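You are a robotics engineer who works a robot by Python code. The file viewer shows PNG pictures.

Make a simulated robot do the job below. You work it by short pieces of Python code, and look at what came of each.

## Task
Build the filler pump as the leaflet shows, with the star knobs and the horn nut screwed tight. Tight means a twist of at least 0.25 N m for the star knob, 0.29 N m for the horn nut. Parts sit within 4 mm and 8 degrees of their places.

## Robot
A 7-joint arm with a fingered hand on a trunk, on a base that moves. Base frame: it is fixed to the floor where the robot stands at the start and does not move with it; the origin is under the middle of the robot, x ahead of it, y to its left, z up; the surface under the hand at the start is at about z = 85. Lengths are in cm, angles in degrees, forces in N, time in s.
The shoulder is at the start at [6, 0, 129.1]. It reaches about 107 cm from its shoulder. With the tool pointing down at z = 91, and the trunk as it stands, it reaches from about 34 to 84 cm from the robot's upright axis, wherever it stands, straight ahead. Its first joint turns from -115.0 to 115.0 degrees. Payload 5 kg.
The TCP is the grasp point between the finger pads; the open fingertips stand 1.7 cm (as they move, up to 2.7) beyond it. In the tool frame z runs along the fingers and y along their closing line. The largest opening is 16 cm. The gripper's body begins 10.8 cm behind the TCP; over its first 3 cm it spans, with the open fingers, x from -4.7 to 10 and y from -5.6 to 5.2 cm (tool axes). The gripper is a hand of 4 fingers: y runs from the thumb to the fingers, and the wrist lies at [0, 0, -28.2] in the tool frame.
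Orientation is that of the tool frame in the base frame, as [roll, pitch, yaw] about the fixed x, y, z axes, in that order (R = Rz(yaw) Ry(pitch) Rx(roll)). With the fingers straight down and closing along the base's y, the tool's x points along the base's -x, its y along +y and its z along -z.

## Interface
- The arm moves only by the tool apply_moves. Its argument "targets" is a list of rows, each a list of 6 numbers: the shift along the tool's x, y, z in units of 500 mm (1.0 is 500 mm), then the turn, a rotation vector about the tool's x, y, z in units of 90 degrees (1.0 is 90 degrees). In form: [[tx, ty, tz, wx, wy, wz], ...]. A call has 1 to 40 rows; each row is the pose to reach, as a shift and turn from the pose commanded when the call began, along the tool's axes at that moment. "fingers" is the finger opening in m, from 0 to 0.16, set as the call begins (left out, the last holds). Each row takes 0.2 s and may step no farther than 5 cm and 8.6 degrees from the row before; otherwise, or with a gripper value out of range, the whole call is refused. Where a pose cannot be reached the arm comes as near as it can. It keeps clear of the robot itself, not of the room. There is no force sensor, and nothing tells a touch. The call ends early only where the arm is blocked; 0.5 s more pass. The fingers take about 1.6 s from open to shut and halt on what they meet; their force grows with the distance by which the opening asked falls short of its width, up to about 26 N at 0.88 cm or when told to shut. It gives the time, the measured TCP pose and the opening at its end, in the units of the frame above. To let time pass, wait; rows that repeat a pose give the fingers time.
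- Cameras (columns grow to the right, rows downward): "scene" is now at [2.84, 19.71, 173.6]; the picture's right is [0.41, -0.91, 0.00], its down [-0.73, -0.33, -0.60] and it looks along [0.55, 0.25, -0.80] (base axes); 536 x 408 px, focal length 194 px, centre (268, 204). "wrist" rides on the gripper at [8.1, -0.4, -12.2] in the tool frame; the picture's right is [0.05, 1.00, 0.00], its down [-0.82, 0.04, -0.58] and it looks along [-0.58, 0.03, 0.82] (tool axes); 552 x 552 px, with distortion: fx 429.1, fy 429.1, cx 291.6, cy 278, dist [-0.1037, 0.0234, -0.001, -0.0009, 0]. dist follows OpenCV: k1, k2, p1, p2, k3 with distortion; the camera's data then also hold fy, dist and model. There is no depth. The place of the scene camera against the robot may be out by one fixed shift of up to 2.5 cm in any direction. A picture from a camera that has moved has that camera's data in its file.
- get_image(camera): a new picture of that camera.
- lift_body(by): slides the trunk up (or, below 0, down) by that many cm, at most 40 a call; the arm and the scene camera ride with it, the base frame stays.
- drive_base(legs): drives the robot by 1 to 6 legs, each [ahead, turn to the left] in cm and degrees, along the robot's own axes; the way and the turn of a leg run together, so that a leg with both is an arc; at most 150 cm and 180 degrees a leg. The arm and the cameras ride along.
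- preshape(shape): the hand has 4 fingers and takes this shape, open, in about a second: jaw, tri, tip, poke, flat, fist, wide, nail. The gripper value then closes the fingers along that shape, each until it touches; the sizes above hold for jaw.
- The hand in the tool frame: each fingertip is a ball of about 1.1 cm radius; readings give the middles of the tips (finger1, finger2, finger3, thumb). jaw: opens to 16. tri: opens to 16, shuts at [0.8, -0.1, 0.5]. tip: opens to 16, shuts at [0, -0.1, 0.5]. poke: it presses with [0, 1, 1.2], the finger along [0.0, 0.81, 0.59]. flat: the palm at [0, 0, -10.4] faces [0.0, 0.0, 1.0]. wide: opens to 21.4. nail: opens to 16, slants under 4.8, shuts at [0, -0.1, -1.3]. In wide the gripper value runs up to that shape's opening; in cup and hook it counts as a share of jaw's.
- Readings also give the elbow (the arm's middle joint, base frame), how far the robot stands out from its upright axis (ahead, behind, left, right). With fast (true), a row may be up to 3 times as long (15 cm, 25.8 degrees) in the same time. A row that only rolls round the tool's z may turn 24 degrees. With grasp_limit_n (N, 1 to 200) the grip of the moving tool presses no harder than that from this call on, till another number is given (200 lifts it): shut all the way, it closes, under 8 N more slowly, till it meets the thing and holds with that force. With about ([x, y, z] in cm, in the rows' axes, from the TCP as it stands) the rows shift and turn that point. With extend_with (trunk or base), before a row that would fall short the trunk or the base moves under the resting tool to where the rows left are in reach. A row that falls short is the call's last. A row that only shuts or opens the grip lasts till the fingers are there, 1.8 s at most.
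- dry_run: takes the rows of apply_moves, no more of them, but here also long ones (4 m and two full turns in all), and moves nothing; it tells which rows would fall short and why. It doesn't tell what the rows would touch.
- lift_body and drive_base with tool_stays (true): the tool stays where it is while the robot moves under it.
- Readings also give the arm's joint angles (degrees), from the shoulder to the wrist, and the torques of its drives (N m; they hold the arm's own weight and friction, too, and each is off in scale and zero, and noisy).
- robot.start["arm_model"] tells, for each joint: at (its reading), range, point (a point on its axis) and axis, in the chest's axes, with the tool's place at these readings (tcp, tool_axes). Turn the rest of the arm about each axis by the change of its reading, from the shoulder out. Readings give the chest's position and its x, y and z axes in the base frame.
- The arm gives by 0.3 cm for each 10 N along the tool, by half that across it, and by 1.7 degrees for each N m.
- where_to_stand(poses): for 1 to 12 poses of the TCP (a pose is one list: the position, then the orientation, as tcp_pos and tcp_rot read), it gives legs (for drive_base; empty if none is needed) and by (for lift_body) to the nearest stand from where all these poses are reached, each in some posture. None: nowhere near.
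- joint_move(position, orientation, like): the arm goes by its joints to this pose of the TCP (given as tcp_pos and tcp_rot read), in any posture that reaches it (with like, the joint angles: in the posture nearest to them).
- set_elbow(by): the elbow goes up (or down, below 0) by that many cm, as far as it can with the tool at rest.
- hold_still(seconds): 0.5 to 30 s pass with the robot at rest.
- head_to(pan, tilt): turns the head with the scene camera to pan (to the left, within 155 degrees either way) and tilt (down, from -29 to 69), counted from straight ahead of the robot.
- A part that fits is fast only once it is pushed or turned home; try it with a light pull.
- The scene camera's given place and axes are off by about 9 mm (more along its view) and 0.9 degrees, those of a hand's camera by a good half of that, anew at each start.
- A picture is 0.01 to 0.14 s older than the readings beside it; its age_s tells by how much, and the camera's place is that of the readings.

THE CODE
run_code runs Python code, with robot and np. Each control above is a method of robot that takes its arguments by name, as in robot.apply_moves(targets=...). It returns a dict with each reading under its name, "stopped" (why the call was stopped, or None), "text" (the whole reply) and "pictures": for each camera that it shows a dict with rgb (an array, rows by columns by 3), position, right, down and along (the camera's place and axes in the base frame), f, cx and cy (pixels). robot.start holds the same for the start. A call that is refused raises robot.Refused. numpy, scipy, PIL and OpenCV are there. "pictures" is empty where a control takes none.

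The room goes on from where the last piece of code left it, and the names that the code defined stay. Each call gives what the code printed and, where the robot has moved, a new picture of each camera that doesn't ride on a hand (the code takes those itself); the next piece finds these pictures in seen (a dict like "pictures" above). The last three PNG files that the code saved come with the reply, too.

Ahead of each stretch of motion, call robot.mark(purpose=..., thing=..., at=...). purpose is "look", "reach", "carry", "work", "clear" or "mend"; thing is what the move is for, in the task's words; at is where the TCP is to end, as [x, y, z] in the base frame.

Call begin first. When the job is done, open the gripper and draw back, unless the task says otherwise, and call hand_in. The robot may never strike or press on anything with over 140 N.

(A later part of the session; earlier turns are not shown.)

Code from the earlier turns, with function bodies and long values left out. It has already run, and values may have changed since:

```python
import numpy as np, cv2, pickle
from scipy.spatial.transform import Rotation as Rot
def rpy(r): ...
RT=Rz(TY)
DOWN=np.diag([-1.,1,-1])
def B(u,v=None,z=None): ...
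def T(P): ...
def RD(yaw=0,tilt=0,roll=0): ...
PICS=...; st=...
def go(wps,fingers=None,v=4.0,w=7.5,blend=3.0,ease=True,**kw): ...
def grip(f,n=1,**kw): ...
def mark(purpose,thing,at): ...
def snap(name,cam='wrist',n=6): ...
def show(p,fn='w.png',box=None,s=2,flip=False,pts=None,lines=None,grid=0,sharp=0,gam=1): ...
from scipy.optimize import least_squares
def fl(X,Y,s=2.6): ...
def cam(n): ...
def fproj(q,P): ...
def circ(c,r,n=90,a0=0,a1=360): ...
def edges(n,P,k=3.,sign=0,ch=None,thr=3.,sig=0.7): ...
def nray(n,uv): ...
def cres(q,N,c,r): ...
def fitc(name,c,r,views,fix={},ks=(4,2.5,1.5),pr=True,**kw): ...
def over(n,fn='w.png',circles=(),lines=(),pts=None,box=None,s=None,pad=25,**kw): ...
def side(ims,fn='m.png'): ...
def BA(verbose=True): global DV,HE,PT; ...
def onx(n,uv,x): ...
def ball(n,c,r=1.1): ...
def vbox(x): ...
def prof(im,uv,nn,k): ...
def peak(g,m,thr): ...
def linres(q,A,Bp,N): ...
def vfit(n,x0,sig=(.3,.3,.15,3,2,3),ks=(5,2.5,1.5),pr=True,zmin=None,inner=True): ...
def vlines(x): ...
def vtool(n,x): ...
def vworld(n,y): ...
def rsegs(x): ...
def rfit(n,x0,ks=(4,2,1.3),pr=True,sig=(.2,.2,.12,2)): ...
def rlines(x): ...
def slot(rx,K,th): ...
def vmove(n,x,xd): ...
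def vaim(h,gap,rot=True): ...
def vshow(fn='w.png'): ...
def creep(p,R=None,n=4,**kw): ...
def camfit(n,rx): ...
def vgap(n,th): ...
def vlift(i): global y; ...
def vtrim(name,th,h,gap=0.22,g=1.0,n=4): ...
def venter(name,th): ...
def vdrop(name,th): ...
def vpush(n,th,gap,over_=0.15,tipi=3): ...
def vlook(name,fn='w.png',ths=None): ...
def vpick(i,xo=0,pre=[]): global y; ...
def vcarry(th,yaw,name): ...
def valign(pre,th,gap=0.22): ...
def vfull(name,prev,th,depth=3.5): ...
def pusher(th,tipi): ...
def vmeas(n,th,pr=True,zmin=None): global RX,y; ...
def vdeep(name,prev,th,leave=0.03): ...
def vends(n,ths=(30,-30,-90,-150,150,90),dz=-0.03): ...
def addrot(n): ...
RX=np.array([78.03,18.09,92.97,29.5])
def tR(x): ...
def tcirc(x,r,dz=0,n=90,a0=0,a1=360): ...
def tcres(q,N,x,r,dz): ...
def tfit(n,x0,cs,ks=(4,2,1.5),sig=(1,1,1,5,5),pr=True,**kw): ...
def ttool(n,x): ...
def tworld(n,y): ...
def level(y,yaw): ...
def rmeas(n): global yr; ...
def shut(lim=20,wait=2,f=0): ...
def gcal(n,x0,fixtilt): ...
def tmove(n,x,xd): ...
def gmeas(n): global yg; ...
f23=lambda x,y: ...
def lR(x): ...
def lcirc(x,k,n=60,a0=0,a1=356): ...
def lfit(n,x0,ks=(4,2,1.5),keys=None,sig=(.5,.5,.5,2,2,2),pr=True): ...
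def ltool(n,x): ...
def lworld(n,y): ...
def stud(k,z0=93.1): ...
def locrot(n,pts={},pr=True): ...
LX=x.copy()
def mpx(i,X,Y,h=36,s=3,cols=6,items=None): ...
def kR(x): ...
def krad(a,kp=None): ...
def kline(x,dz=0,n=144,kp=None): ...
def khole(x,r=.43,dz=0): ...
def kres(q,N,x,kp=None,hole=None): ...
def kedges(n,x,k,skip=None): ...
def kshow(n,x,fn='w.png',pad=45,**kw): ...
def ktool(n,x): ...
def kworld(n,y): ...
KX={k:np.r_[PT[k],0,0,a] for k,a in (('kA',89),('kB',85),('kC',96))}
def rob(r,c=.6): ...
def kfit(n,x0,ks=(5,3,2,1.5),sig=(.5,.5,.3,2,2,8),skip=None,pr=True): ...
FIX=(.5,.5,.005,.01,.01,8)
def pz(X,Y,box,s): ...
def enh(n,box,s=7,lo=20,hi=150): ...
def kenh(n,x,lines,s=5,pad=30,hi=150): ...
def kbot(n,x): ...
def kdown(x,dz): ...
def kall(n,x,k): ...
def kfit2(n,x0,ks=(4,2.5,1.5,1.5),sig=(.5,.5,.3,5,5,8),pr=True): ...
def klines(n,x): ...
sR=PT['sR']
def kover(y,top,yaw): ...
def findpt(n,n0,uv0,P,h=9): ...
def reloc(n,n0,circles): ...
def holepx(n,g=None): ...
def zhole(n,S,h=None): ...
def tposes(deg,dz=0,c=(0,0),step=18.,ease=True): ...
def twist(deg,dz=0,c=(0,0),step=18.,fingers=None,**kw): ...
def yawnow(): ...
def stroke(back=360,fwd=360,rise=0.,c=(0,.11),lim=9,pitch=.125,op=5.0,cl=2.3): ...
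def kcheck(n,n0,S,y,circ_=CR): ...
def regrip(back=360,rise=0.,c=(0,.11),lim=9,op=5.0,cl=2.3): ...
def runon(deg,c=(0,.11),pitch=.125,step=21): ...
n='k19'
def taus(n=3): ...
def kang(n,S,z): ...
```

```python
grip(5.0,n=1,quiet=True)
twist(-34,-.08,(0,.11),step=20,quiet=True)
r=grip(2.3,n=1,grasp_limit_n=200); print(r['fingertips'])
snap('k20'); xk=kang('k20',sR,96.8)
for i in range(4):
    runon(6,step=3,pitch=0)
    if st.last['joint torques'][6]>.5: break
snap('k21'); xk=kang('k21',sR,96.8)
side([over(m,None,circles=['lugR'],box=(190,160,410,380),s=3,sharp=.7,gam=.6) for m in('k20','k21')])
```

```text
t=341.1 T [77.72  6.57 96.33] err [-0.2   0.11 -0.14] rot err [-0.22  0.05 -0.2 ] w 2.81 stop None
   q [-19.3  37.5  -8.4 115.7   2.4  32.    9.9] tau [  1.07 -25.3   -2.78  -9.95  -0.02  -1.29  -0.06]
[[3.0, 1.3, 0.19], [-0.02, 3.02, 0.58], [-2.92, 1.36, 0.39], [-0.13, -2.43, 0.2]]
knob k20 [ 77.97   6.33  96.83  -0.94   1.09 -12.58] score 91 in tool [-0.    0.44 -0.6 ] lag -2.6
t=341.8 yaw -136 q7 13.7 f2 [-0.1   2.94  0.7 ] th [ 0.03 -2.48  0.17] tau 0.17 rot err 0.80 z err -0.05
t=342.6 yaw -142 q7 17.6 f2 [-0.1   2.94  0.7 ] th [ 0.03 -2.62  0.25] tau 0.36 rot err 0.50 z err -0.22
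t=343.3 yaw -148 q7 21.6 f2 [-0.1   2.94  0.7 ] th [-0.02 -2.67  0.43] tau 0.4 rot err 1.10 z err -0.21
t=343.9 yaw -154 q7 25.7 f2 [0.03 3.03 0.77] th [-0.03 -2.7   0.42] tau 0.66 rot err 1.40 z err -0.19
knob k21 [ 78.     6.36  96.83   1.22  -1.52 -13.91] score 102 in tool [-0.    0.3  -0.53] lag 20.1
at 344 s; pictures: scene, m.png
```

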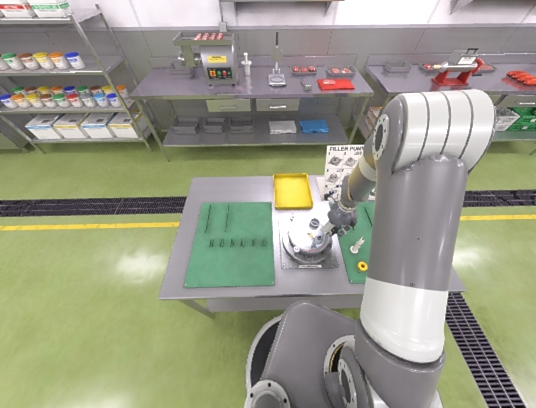

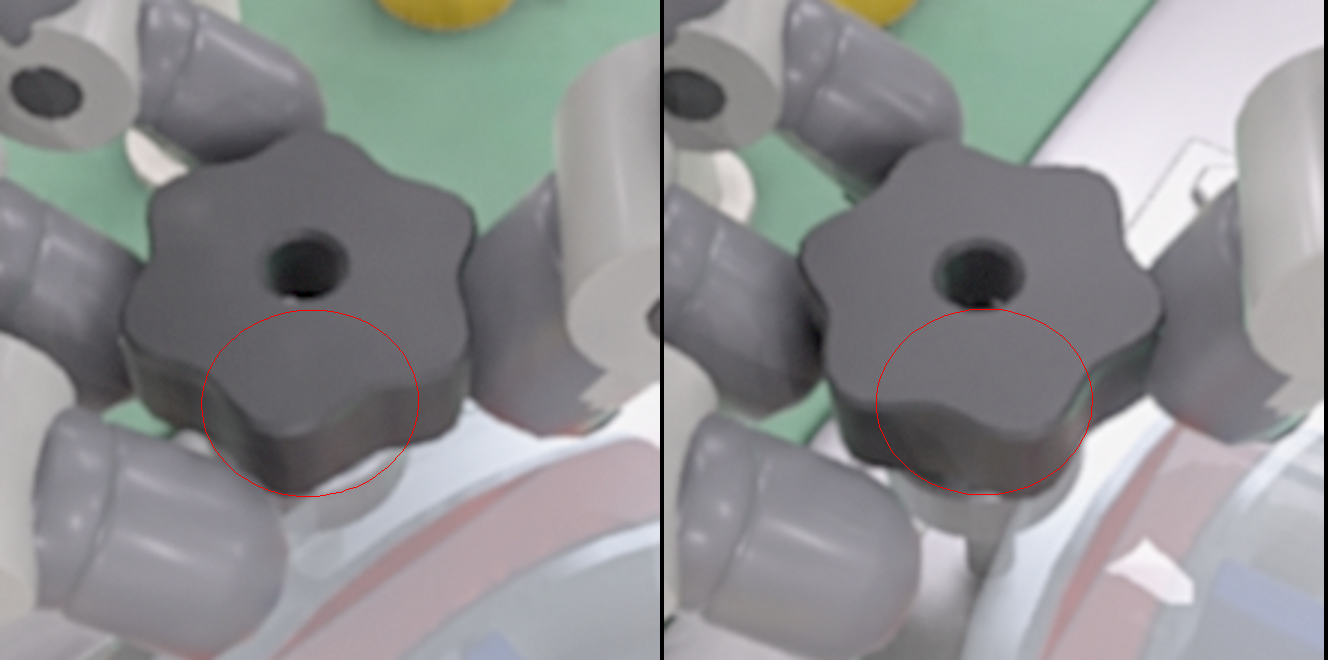

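```python
p=T(st.p).copy(); kc=KX['kC']
mark('clear','star knob',B(p+[0,0,5]))
grip(5.2,n=1,quiet=True)
mark('reach','star knob',B(kc[0],kc[1],87.9))
yaw=kc[5]-120
r=go([(B(p[0],p[1],101.5),RD(-150)),(B(76.5,-17,102.5),RD(-70)),(B(kc[0],kc[1],98),RD(yaw-8)),(B(kc[0],kc[1],92.5),RD(yaw))],v=4,w=8.3)
snap('m1'); x=kfit2('m1',kc,sig=FIX); print(ktool('m1',x)[0])
kshow('m1',x,box=(0,0,552,552),s=2.6)
```

```text
t=349.5 T [ 73.61 -29.1   92.43] err [-0.07 -0.11 -0.07] rot err [ 0.22  0.01 -0.2 ] w 5.17 stop None
   q [  31.    57.    13.1   82.5  -29.1   49.5 -116.3] tau [ -0.03 -29.86   1.93  -8.73   0.15   0.02  -0.06]
knob m1 [73.586, -28.858, 88.159, 0.001, -0.0, 96.214] (142, 0.44) (25, 0.77) (56, 0.15)
[0.   0.09 4.14]
at 349 s; pictures: scene, w.png
```

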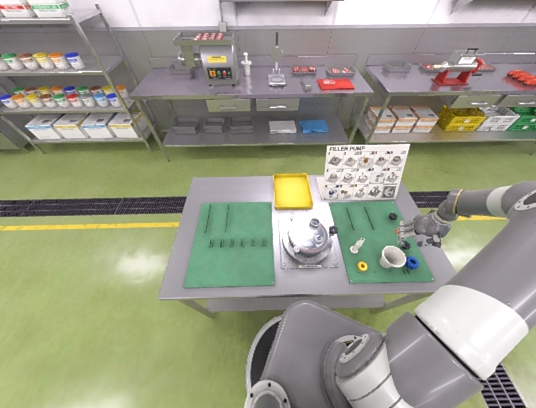

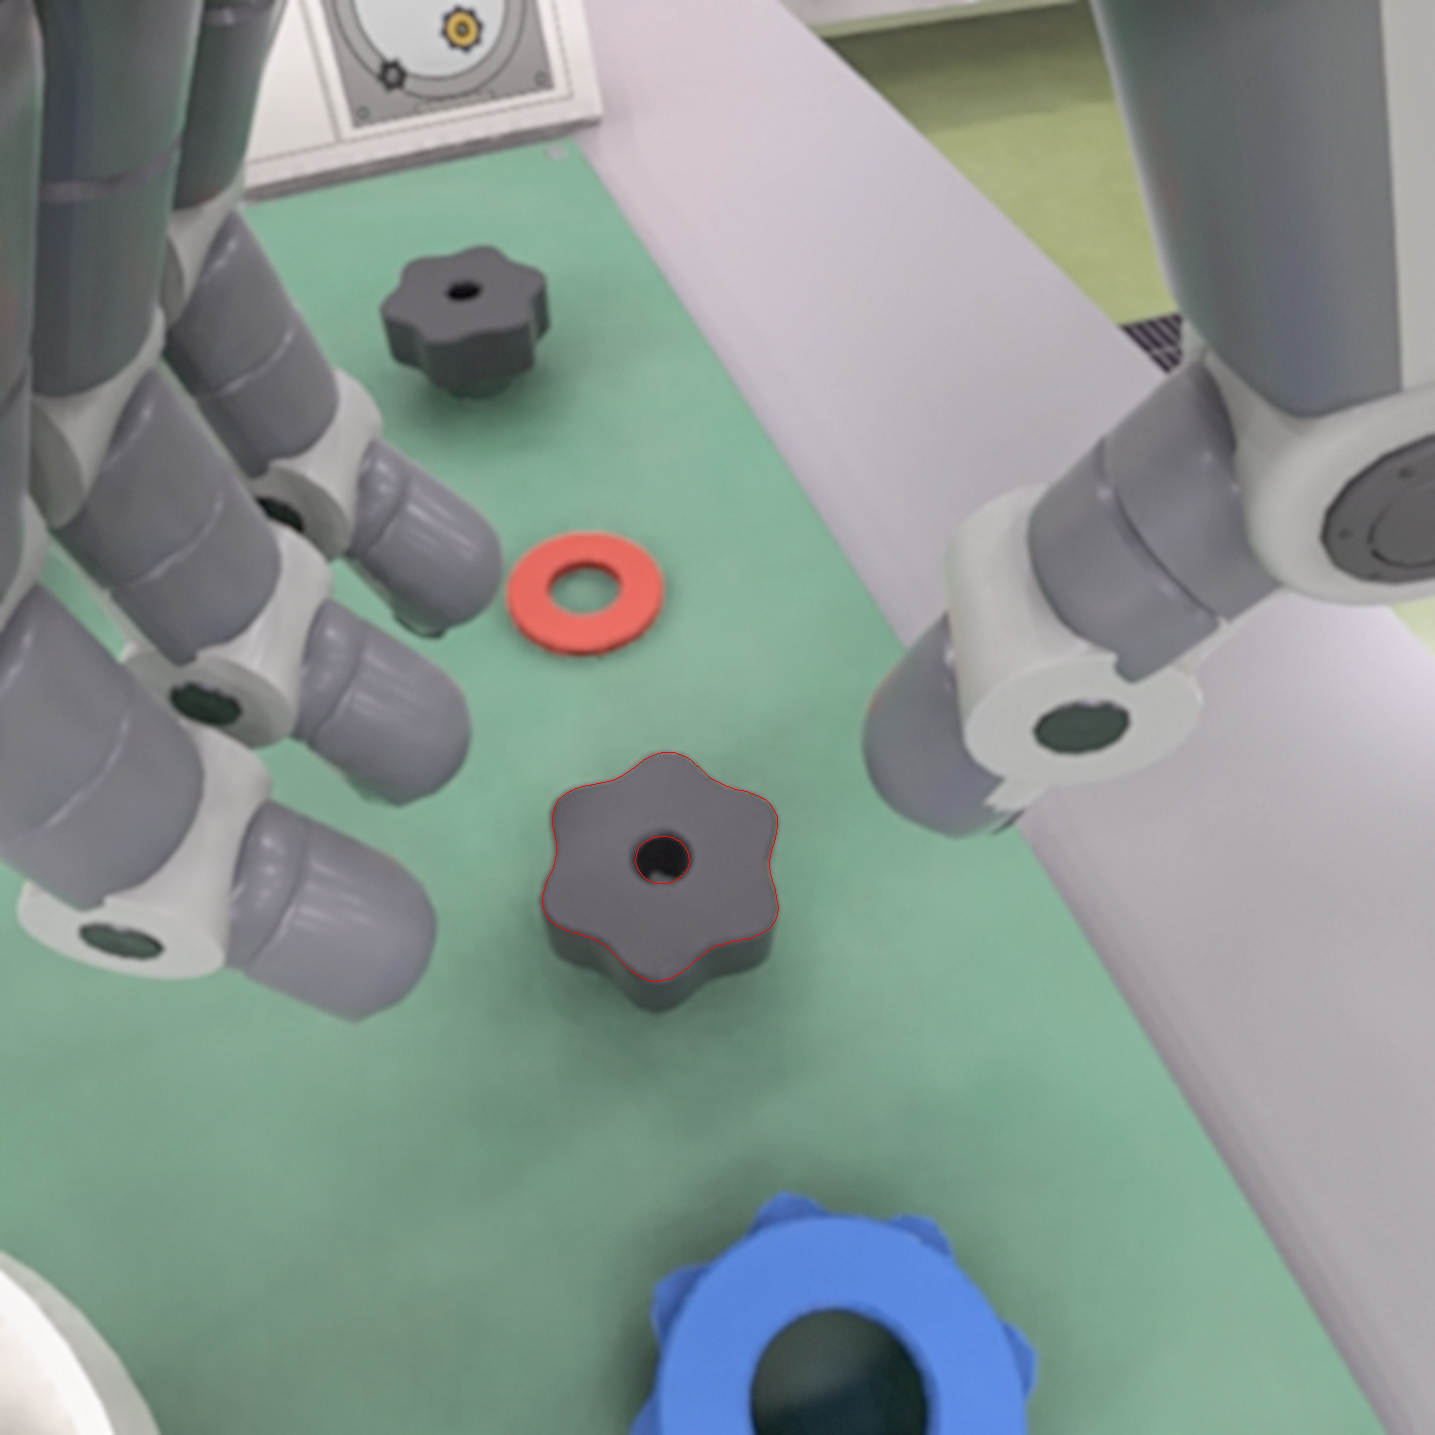

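```python
def kpick(x,n):
    p=T(st.p).copy()
    go([(B(p[0],p[1],87.92),RD(x[5]-120))],v=2.5,quiet=True)
    r=grip(2.3,n=1,grasp_limit_n=7); print(r['fingertips'])
    snap(n); xx=kfit2(n,x,ks=(6,4,2.5,1.5)); y=ktool(n,xx); print(y); return xx,y
x,y=kpick(x,'m2')
over('m2','w.png',lines=klines('m2',x),pad=90,sharp=.7,gam=.6)
```

```text
t=352.0 T [ 73.55 -29.05  87.77] err [-0.13 -0.07 -0.15] rot err [ 0.18 -0.08 -0.11] w 3.05 stop None
   q [  29.8   61.7   11.2   80.8  -27.3   45.4 -115.6] tau [ -0.3  -30.81   2.1   -7.85   0.13   0.05   0.02]
[[3.04, 2.32, 0.47], [0.0, 2.77, 0.7], [-2.99, 2.18, 0.45], [0.02, -2.88, 0.41]]
knob m2 [73.581, -28.748, 88.273, 0.51, 0.293, 96.847] (124, 0.22) (23, 0.67) (49, 0.3)
(array([-0.07,  0.13, -0.5 ]), array([[ 0.51,  0.86, -0.01],
       [ 0.86, -0.51, -0.  ],
       [-0.01, -0.01, -1.  ]]))
at 352 s; pictures: scene, w.png
```

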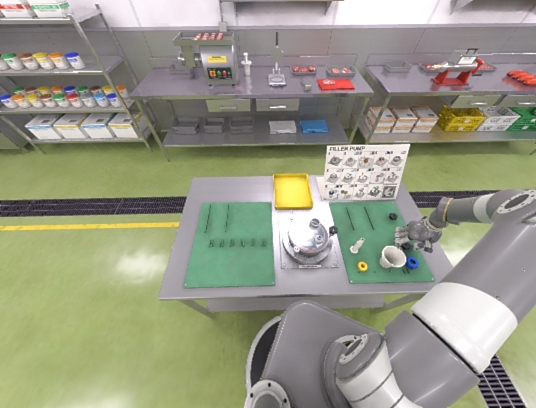

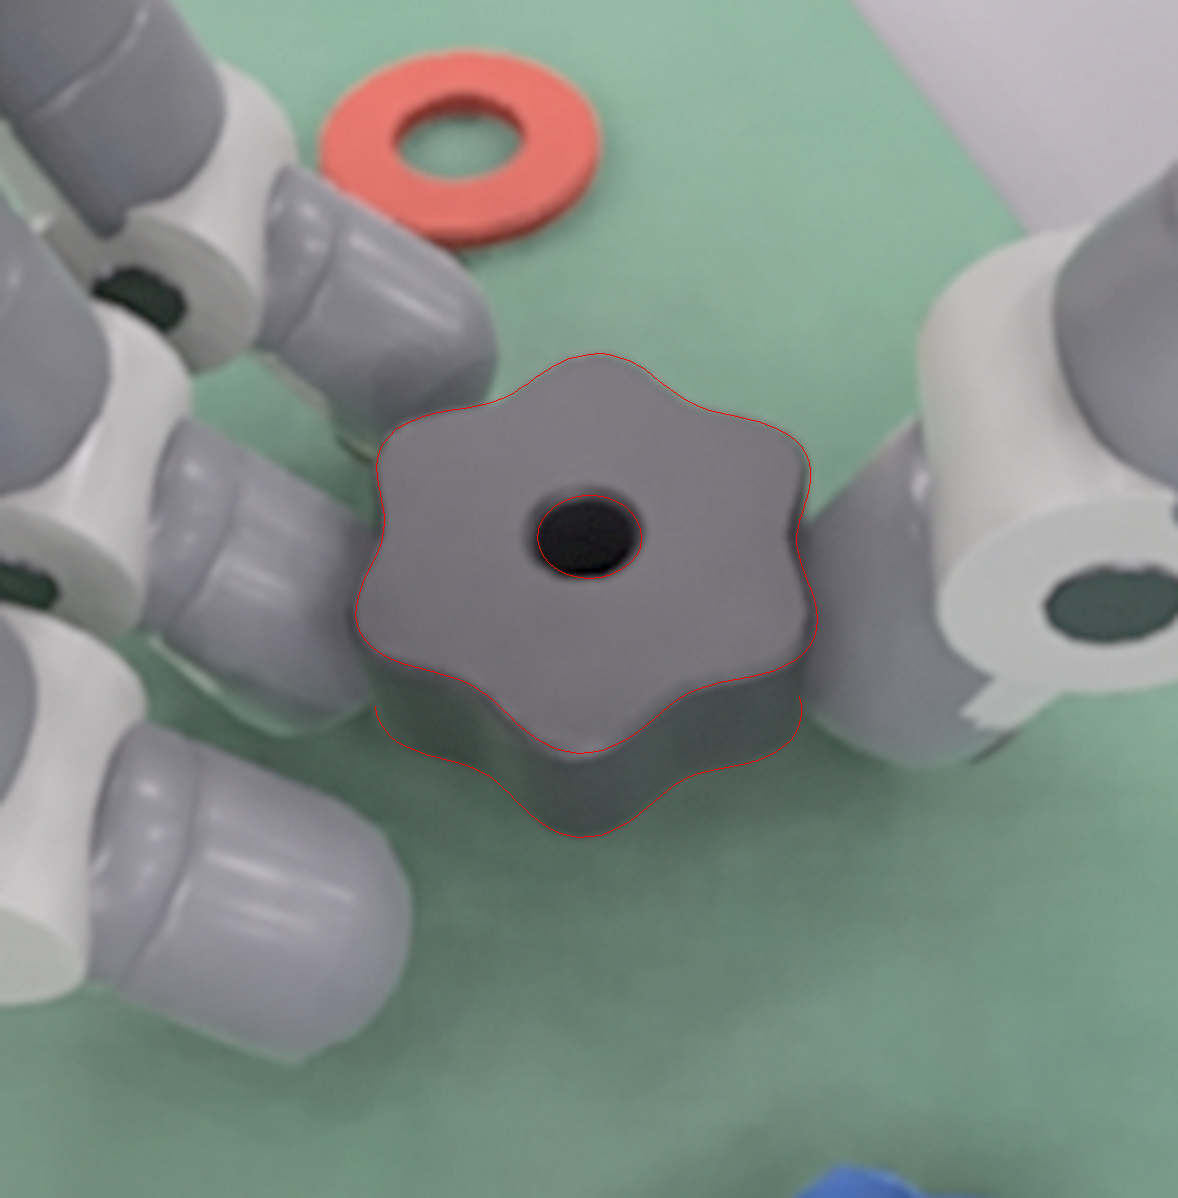

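```python
S=PT['sNL']; p=T(st.p).copy()
mark('carry','star knob',B(S[0],S[1],97.1))
r=grip(2.3,n=1,grasp_limit_n=11,quiet=True); print(r['fingertips'])
r=go([(B(p+[0,0,3]),None)],v=1.8,quiet=True)
snap('m3'); x=kfit2('m3',kworld('m3',y)); y=ktool('m3',x); print(y, r['fingertips'])
assert abs(y[0][2]+.45)<.3 and abs(y[0][1]-.15)<.25 and abs(y[1][2,2])>.998
Y0=88
r=go([(B(p[0]+.5,p[1]+1,102),RD(-15)),(B(70.5,20,102.5),RD(76)),(kover(y,[S[0],S[1],99.2],Y0),RD(Y0))],v=4,w=8)
snap('m4'); x=kfit2('m4',kworld('m4',y)); print(ktool('m4',x))
print(r['joints allow a turn about the tool\'s z of'])
over('m4','w.png',lines=klines('m4',x)+stud('sNL',94.25),circles=['lugNL'],pts=[PT['bNL'],PT['mLnr']],box=(0,0,552,552),s=2.6,sharp=.7)
```

```text
[[2.99, 2.08, 0.51], [0.0, 2.77, 0.7], [-3.02, 2.0, 0.49], [-0.01, -2.59, 0.3]]
knob m3 [73.703, -28.65, 91.406, -0.655, 0.661, 97.071] (123, 0.3) (25, 0.66) (54, 0.2)
(array([-0.09,  0.28, -0.49]), array([[ 0.51,  0.86, -0.01],
       [ 0.86, -0.51,  0.02],
       [ 0.01, -0.01, -1.  ]])) [[2.99, 2.08, 0.51], [0.0, 2.77, 0.7], [-2.99, 1.85, 0.46], [-0.01, -2.59, 0.3]]
t=358.0 T [70.31 23.43 98.49] err [ 0.01 -0.17 -0.22] rot err [ 0.11  0.2  -0.2 ] w 2.79 stop None
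   q [   0.2   33.5   37.5  130.4  -51.8   33.9 -140. ] tau [ -0.09 -17.88   4.38  -5.51   0.02  -0.11  -0.02]
knob m4 [70.148, 23.557, 99.0, 1.252, -2.304, -152.096] (118, 0.23) (27, 0.35) (50, 0.18)
(array([-0.1 ,  0.28, -0.45]), array([[ 0.5 ,  0.86,  0.02],
       [ 0.86, -0.5 ,  0.04],
       [ 0.05, -0.  , -1.  ]]))
[360.0, -40.0]
at 358 s; pictures: scene, w.png
```

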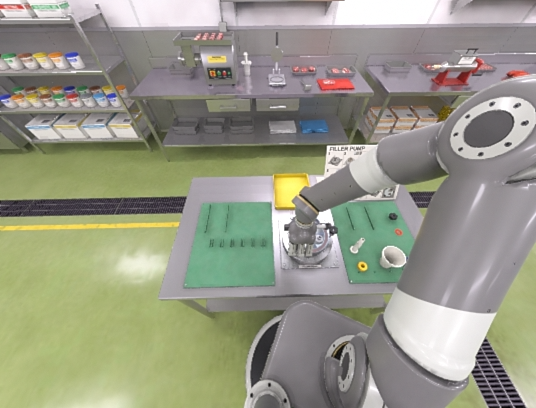

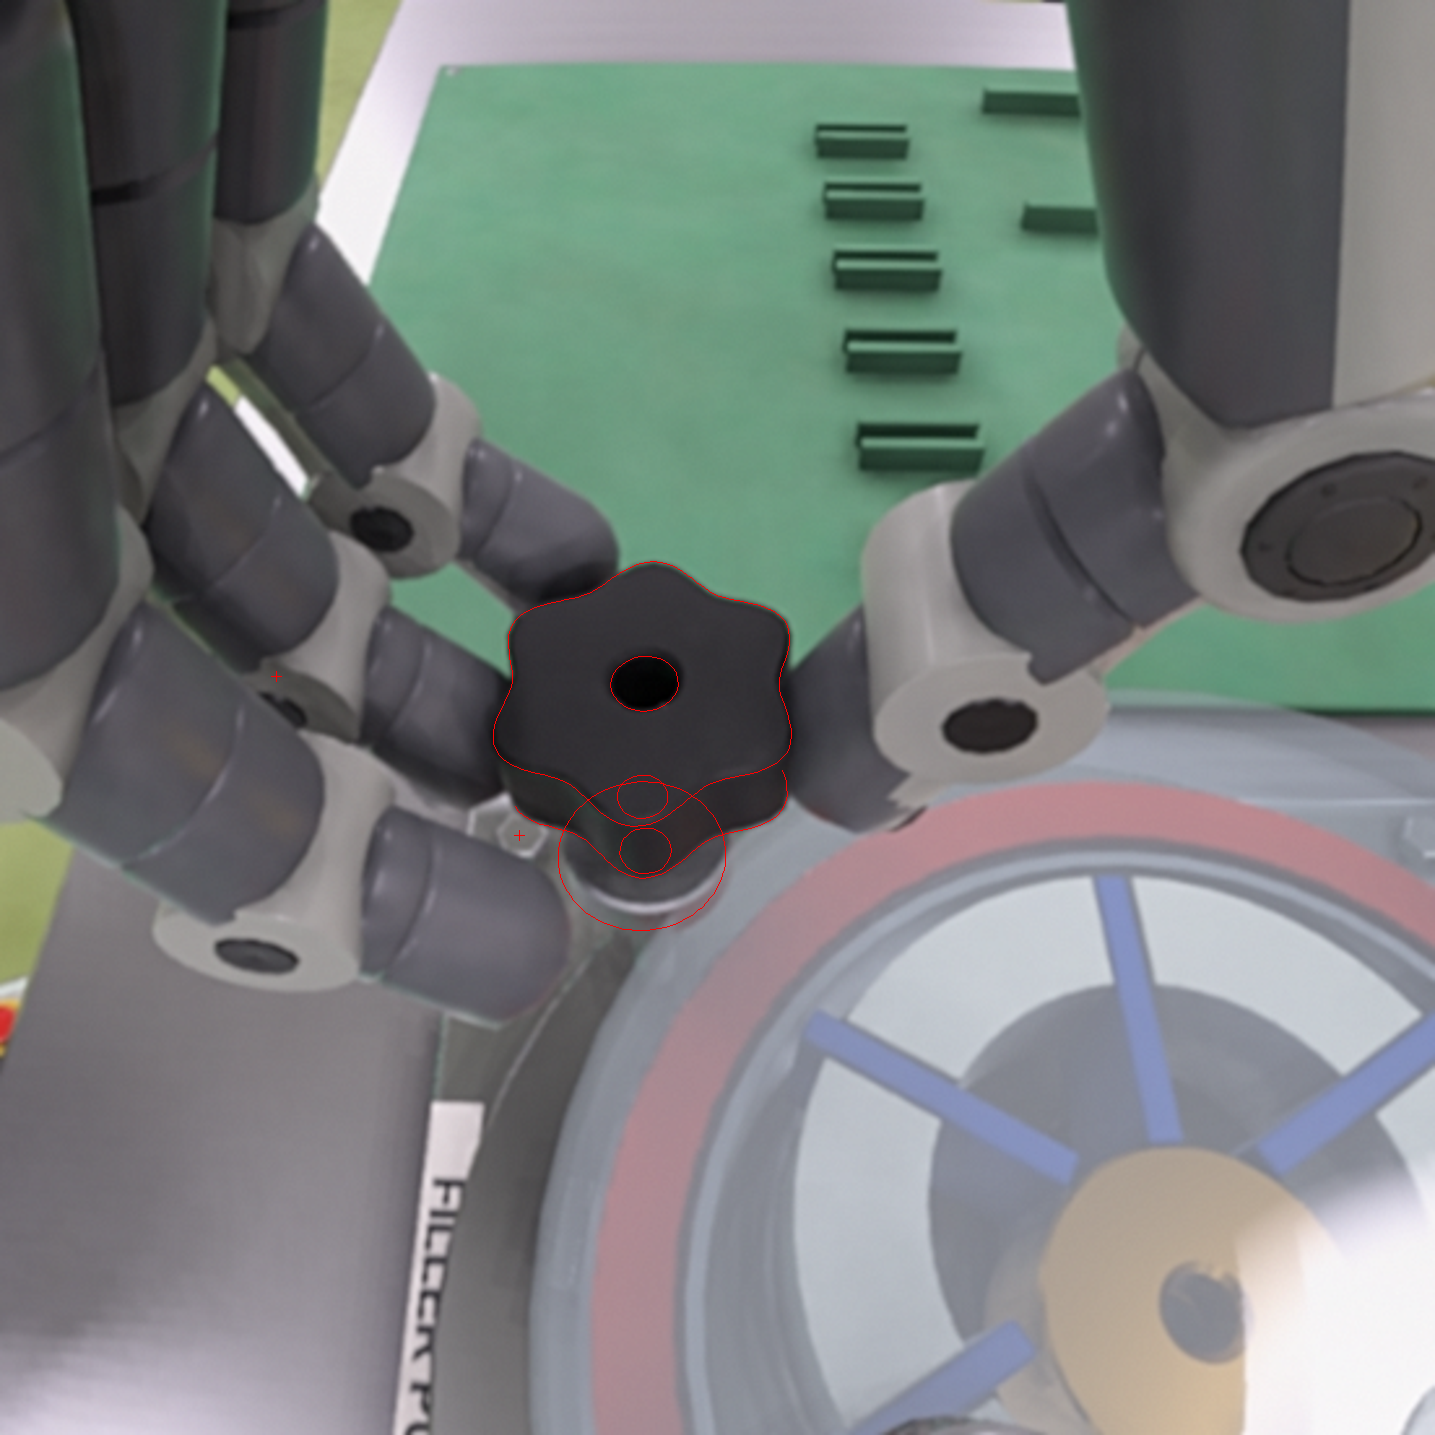

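```python
rfit('m4',RX,ks=(8,5,2,1.3))
_rfit=rfit
def rfit(n,x0,ks=(7,4,2,1.3),pr=True,sig=(.2,.2,.12,2)): return _rfit(n,x0,ks,pr,sig)
locrot('m4',{'bNL':fl(519,832)})
x=kfit2('m4',kworld('m4',y),sig=(.5,.5,.05,.5,.5,5)); print(ktool('m4',x)[0], x[:2]-S[:2])
over('m4','w.png',lines=klines('m4',x)+rlines(np.array(RX)),circles=['lugNL'],pts=[PT['bNL']],box=(0,0,400,400),s=3.4,sharp=.7,gam=.8)
```

```text
rotor [78.099, 18.042, 93.005, 29.438, -0.008] segs 7 7 med 0.08
dv m4 [-0.08  0.04 -0.03 -0.03  0.    0.06]
knob m4 [70.078, 23.586, 98.986, 0.915, -1.822, -151.971] (111, 0.23) (27, 0.38) (50, 0.2)
[-0.09  0.28 -0.47] [ 0.05 -0.11]
at 358 s; pictures: w.png
```

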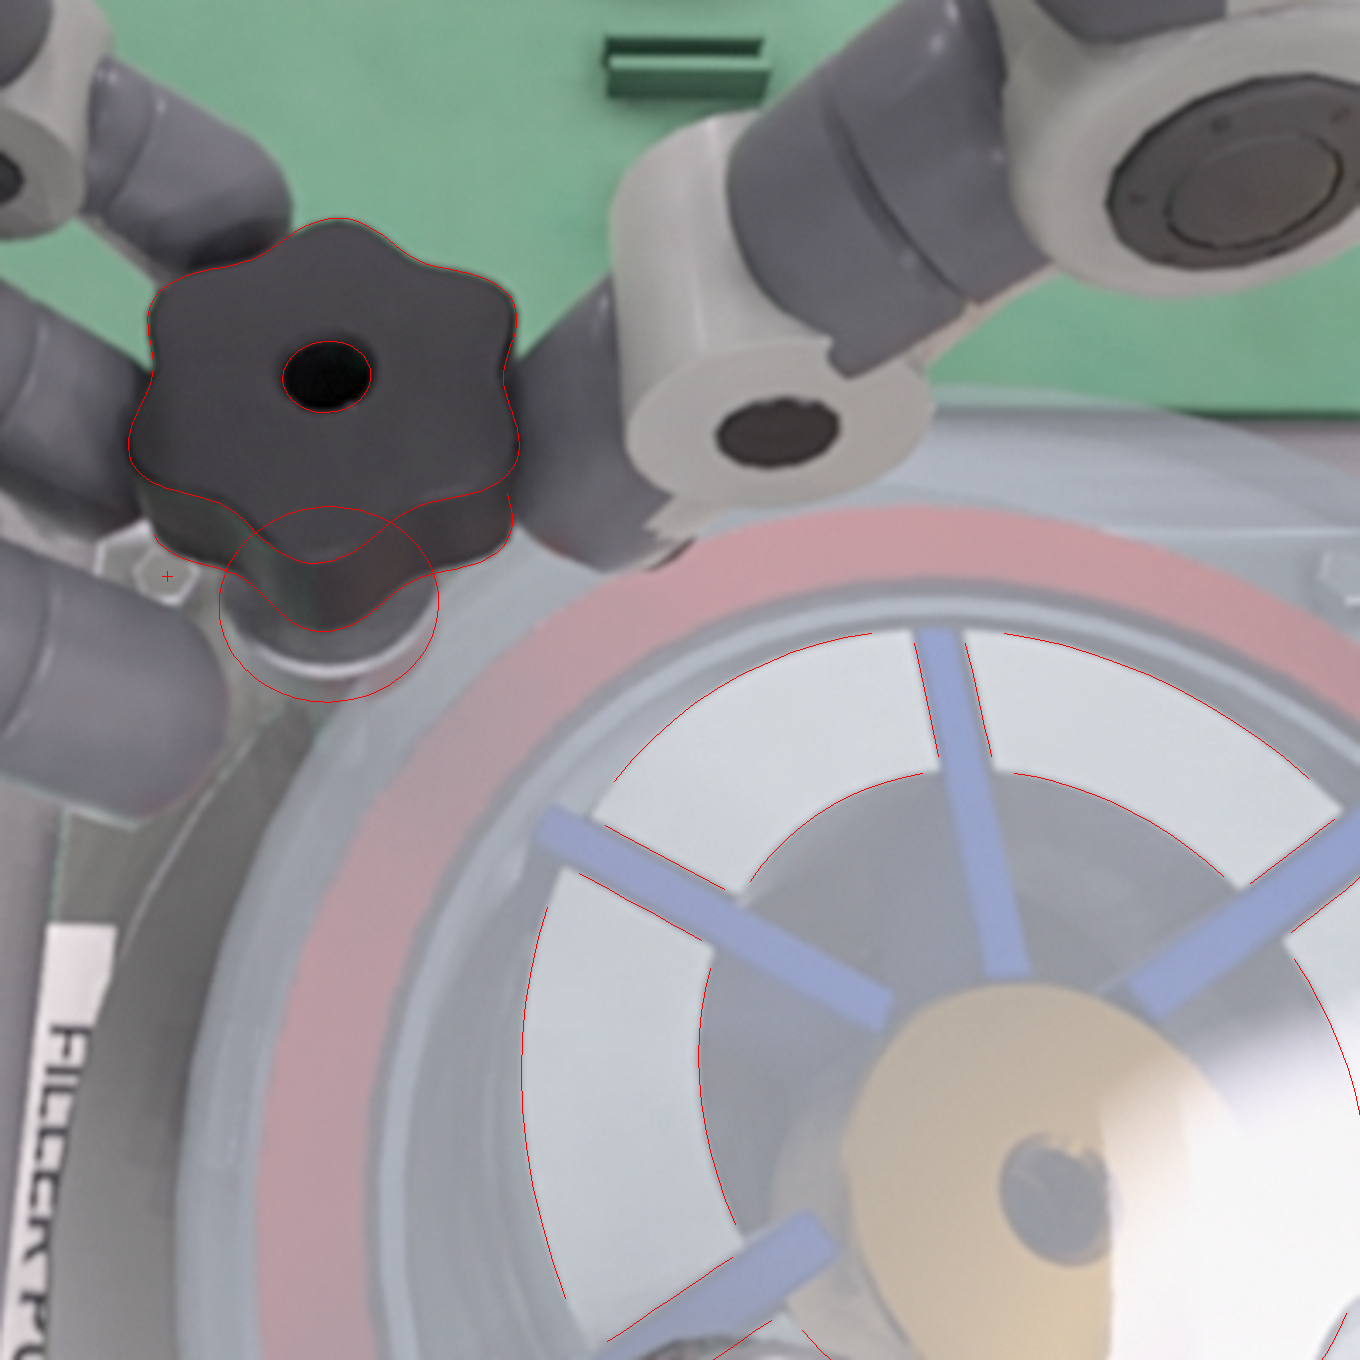

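```python
side([over(m,None,circles=['lugFL'],lines=stud('sFL',94.2)[:1],pad=22,s=4.5,sharp=.7) for m in('k12','k15','k16','k18')])
for z in (94.2,94.5,94.8):
    print(z,fitc('tmp',[69.97,23.68,z],1.36,{'m4':[(205,335)]},fix={'z':z,'r':1.36},ks=(6,3,2),pr=False,sign=0))
snap('s3','scene')
side([show('s3',None,box=(270,200,345,275),s=8)],'m2.png')
over('m4','w.png',lines=[lcirc(LX,'disc'),lcirc(LX,'inO'),lcirc(LX,'spI'),circ([73.73,13.88,96.4],1.6)],circles=['lugNL'],box=(0,0,400,400),s=3.4,sharp=1,gam=1.3)
```

```text
94.2 [69.97 24.14 94.2   1.36]
94.5 [69.97 24.   94.5   1.36]
94.8 [69.96 23.86 94.8   1.36]
at 358 s; pictures: m.png, m2.png, w.png
```

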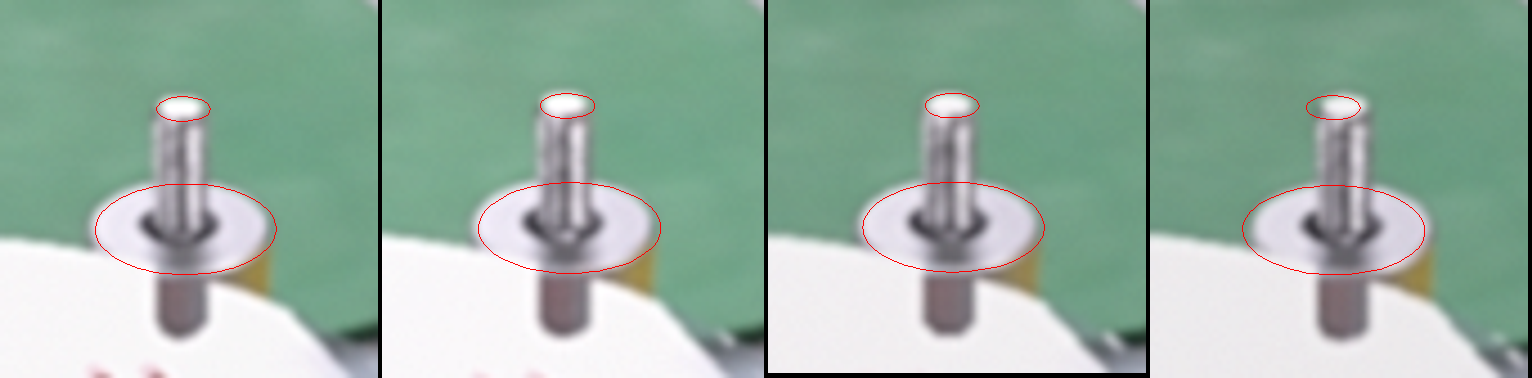

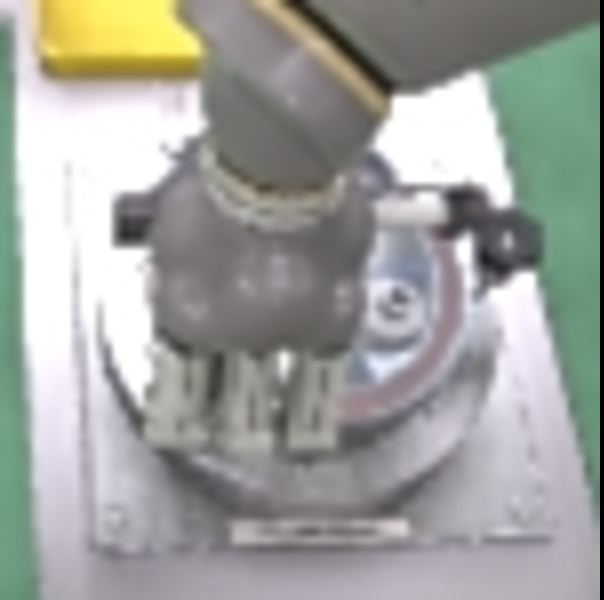

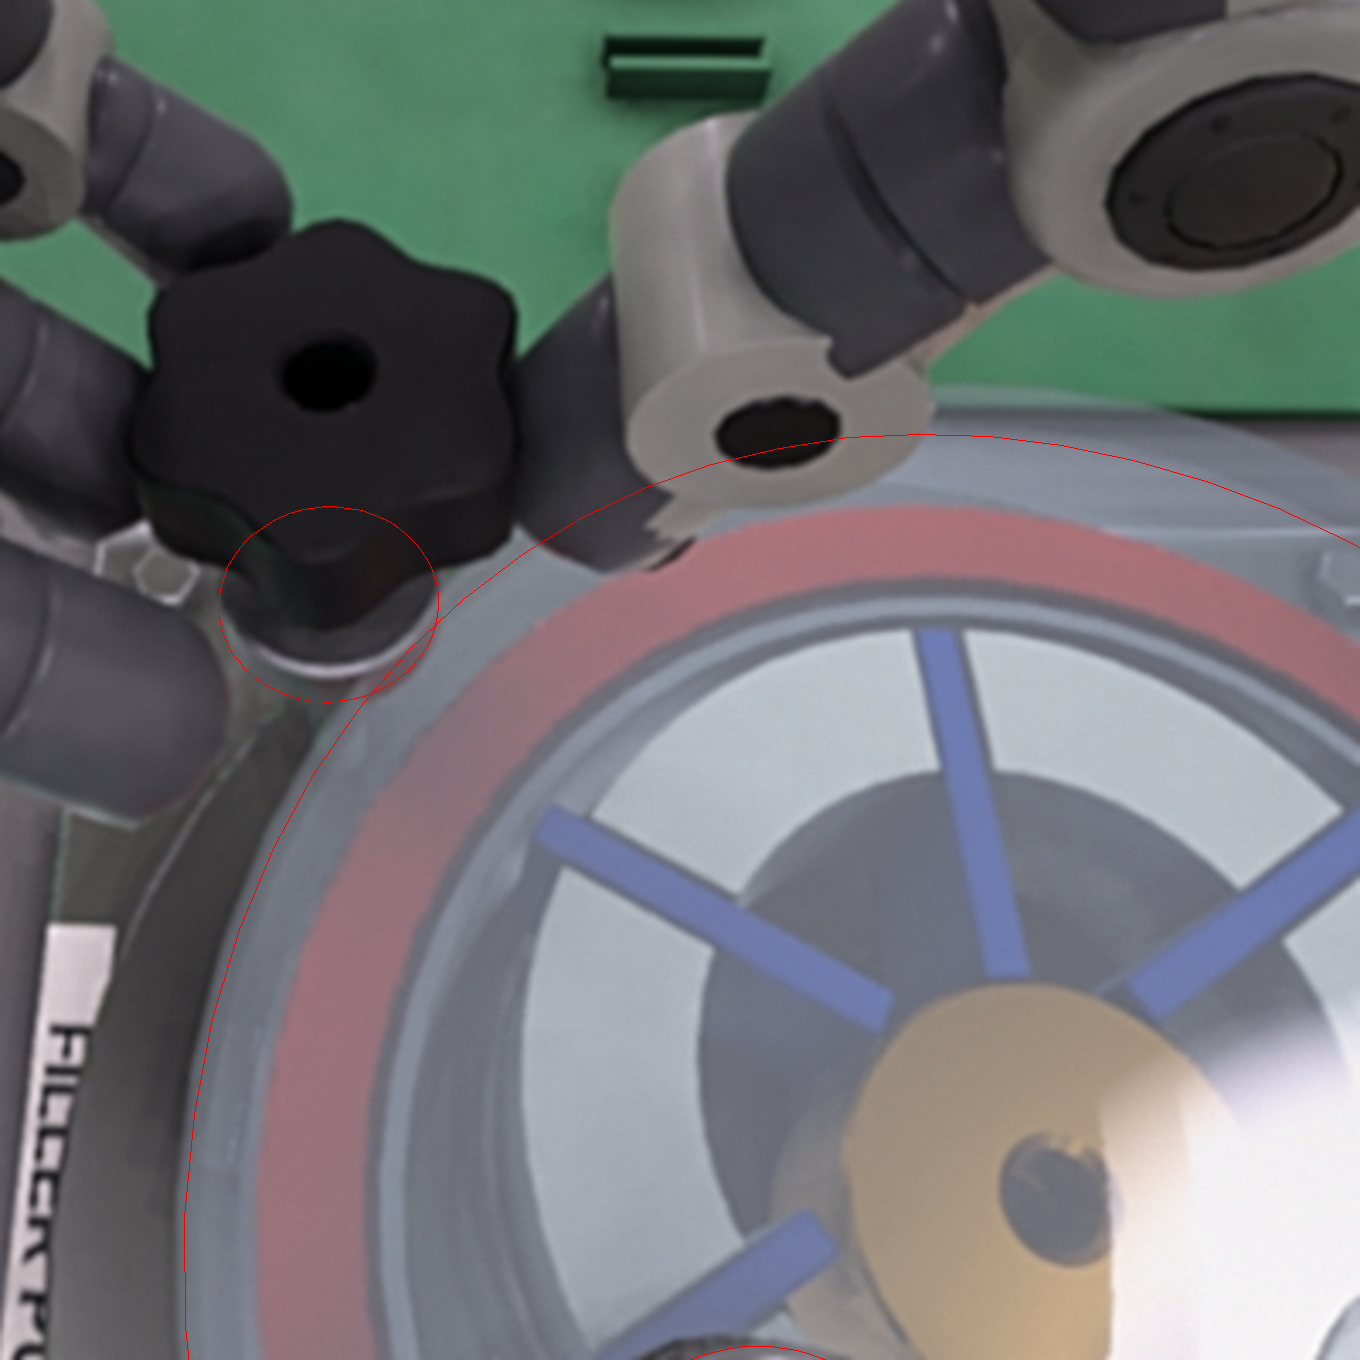

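```python
p=T(st.p).copy(); h0=holepx('m4',fproj(cam('m4'),x[:3])[0])
r=creep(B(p+[-.02,.05,-.15]),n=4)
snap('m5'); locrot('m5'); x=kfit2('m5',kworld('m5',ktool('m4',x)),sig=(.5,.5,.05,.5,.5,5)); print(x[:2]-S[:2]); y=ktool('m5',x)
```

```text
t=359.3 T [70.25 23.75 98.45] err [-0.03  0.1  -0.11] rot err [-0.01 -0.2  -0.2 ] w 2.79 stop None
   q [  -0.6   33.3   37.   130.8  -52.4   33.1 -138.6] tau [  0.73 -17.16   2.68  -5.94   0.07  -0.12  -0.08]
dv m5 [ 0.01 -0.01  0.07  0.01  0.04 -0.  ]
knob m5 [70.006, 23.848, 98.909, 1.092, -2.621, -152.081] (119, 0.25) (27, 0.43) (49, 0.23)
[-0.03  0.15]
at 359 s; pictures: scene
```

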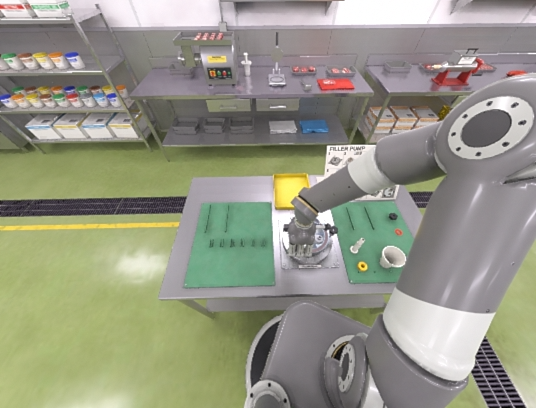

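```python
p=T(st.p).copy()
r=creep(B(p+[-.02,-.05,-.75]),n=6)
snap('m6'); locrot('m6'); x=kfit2('m6',kworld('m6',y),sig=(.5,.5,.2,3,3,5)); print(x[:2]-S[:2],ktool('m6',x)[0],holepx('m6',h0),h0,r['fingertips'])
over('m6','w.png',lines=klines('m6',x),circles=['lugNL'],pad=70,sharp=.7,gam=.6)
```

```text
t=360.7 T [70.16 23.64 97.75] err [-0.1   0.04 -0.06] rot err [-0.01 -0.2  -0.2 ] w 2.84 stop None
   q [  -1.4   34.2   35.9  130.7  -53.3   32.1 -137.4] tau [ -0.01 -17.77   3.86  -5.42  -0.07  -0.31   0.03]
dv m6 [-0.01  0.01  0.02 -0.01  0.06  0.13]
knob m6 [70.028, 23.773, 98.251, -0.925, -0.332, -152.129] (113, 0.28) (25, 0.46) (53, 0.22)
[-0.    0.07] [-0.12  0.2  -0.51] [300.73 290.65] [303.06 289.1 ] [[3.02, 2.0, 0.5], [0.0, 2.8, 0.63], [-3.02, 1.84, 0.52], [-0.06, -2.66, 0.47]]
at 361 s; pictures: scene, w.png
```

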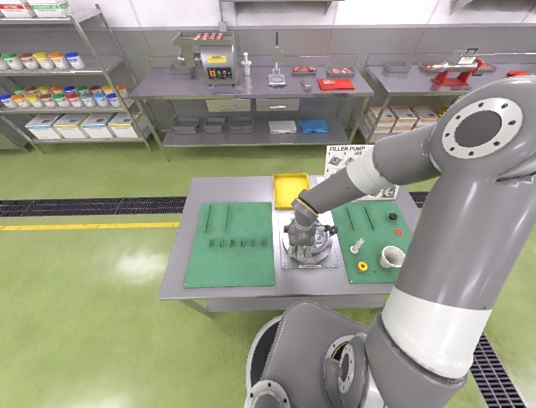

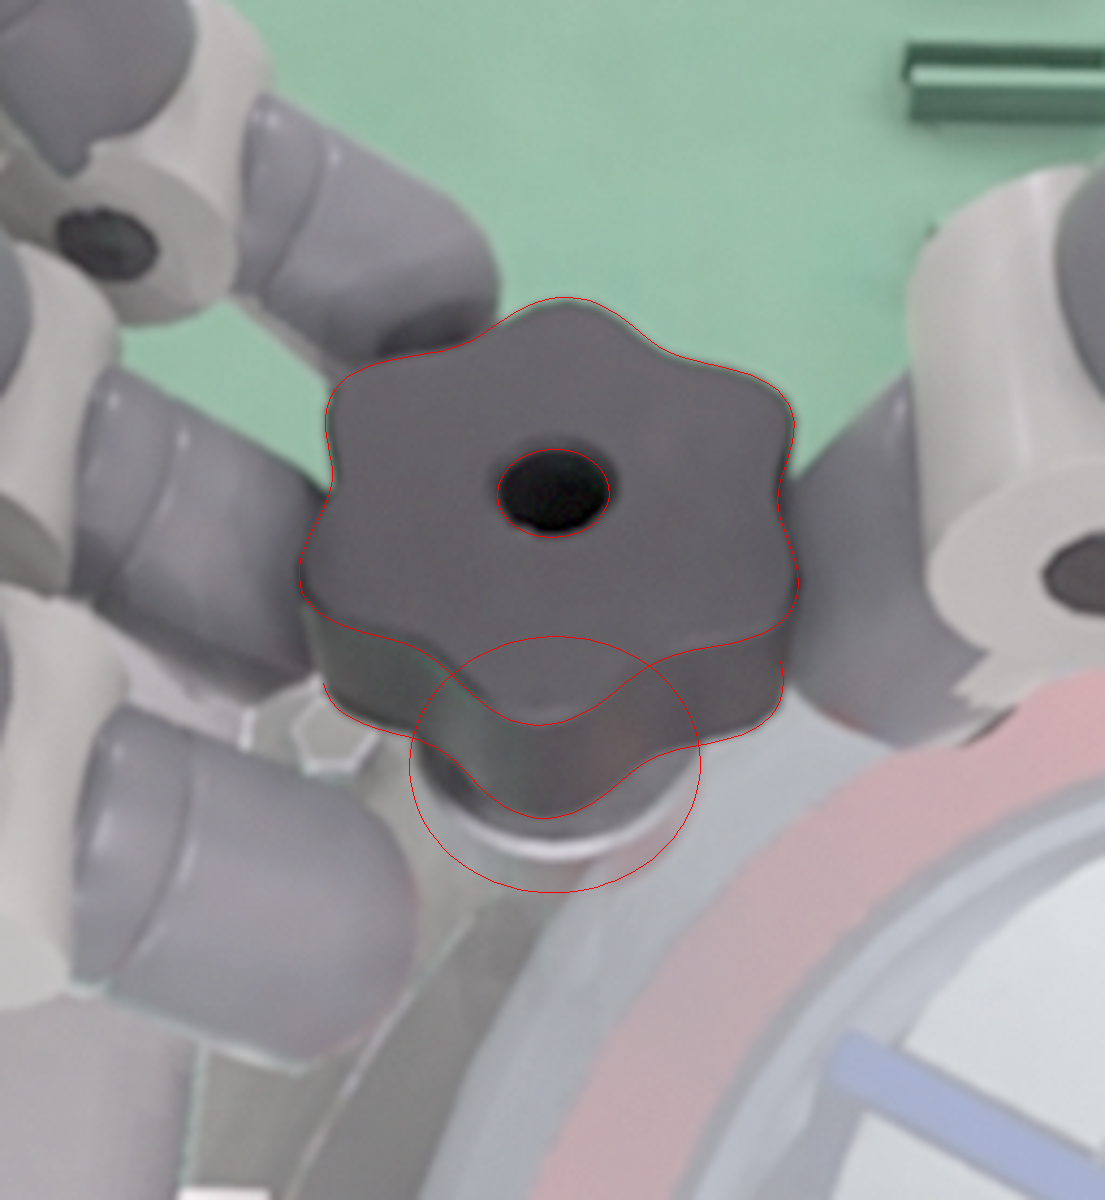

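```python
p=T(st.p).copy()
r=creep(B(p+[0,0,-.65]),n=4)
snap('m7'); locrot('m7'); x=kfit2('m7',kworld('m7',y),sig=(.5,.5,.2,3,3,5)); print(x[:2]-S[:2],ktool('m7',x)[0],holepx('m7',h0),h0,r['fingertips'])
def lidup(n,a0=60,a1=100):
    "height of the cover's rim on the left side, from its far outline"
    out=[]
    for z in np.arange(94.2,95.5,.1):
        E=edges(n,circ([78.01,16.87,z],9.35,14,a0,a1),1.5,thr=2); out.append((len(E),round(z,1)))
    print(out)
over('m7','w.png',lines=[circ([78.01,16.87,z],9.35,40,40,140) for z in (94.22,95.2)],circles=['lugNL'],box=(0,130,400,400),s=3.4,sharp=1)
```

```text
t=361.8 T [70.17 23.72 97.18] err [-0.09  0.12  0.02] rot err [-0.01 -0.2  -0.2 ] w 2.88 stop None
   q [  -2.4   34.9   34.8  130.6  -54.2   31.3 -136.2] tau [ -0.32 -18.05   5.17  -6.04   0.05  -0.6   -0.01]
dv m7 [ 0.01  0.01  0.11 -0.02  0.09 -0.03]
knob m7 [70.0, 23.714, 97.652, -0.344, 0.079, -151.648] (111, 0.28) (26, 0.34) (46, 0.31)
[-0.03  0.02] [-0.09  0.21 -0.54] [301.12 290.27] [303.06 289.1 ] [[3.02, 2.0, 0.5], [0.0, 2.8, 0.63], [-3.02, 1.84, 0.52], [-0.06, -2.66, 0.47]]
at 362 s; pictures: scene, w.png
```

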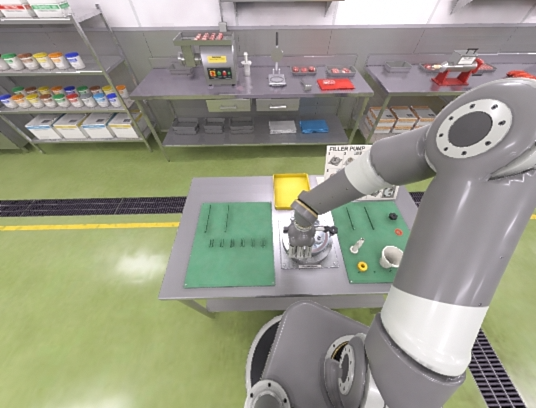

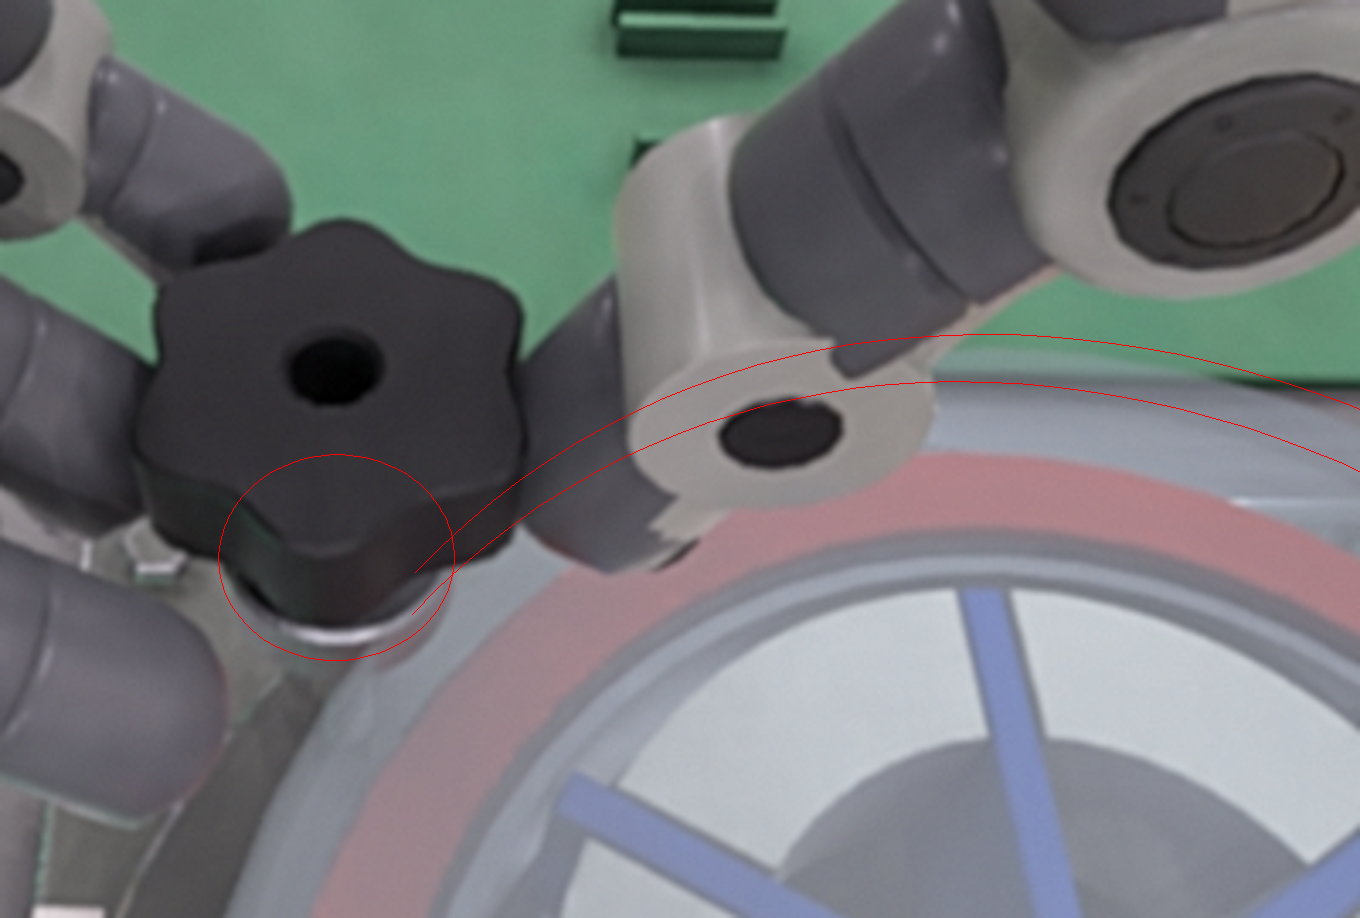

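```python
def rimz(n,z0=95.,arc=(72,92),k=6):
    E=edges(n,circ([78.01,16.87,z0],9.35,20,*arc),k,ch=(1,-2,1),thr=1.5); N=nray(n,E)
    return least_squares(lambda z:cres(cam(n),N,np.array([78.01,16.87,z[0]]),9.35),[z0],loss='cauchy',f_scale=.4).x[0],len(E)
for n in('m4','m5','m6','m7'): print(n,rimz(n,95.1,(80,90)))
side([over(n,None,lines=[circ([78.01,16.87,z],9.35,40,60,100) for z in (94.22,95.22)],pad=10,s=3,sharp=1) for n in('m5','m7')])
```

```text
m4 (np.float64(95.37994917297688), 20)
m5 (np.float64(95.376889691505), 20)
m6 (np.float64(95.37248907364487), 20)
m7 (np.float64(94.92829663765897), 18)
at 362 s; pictures: m.png
```

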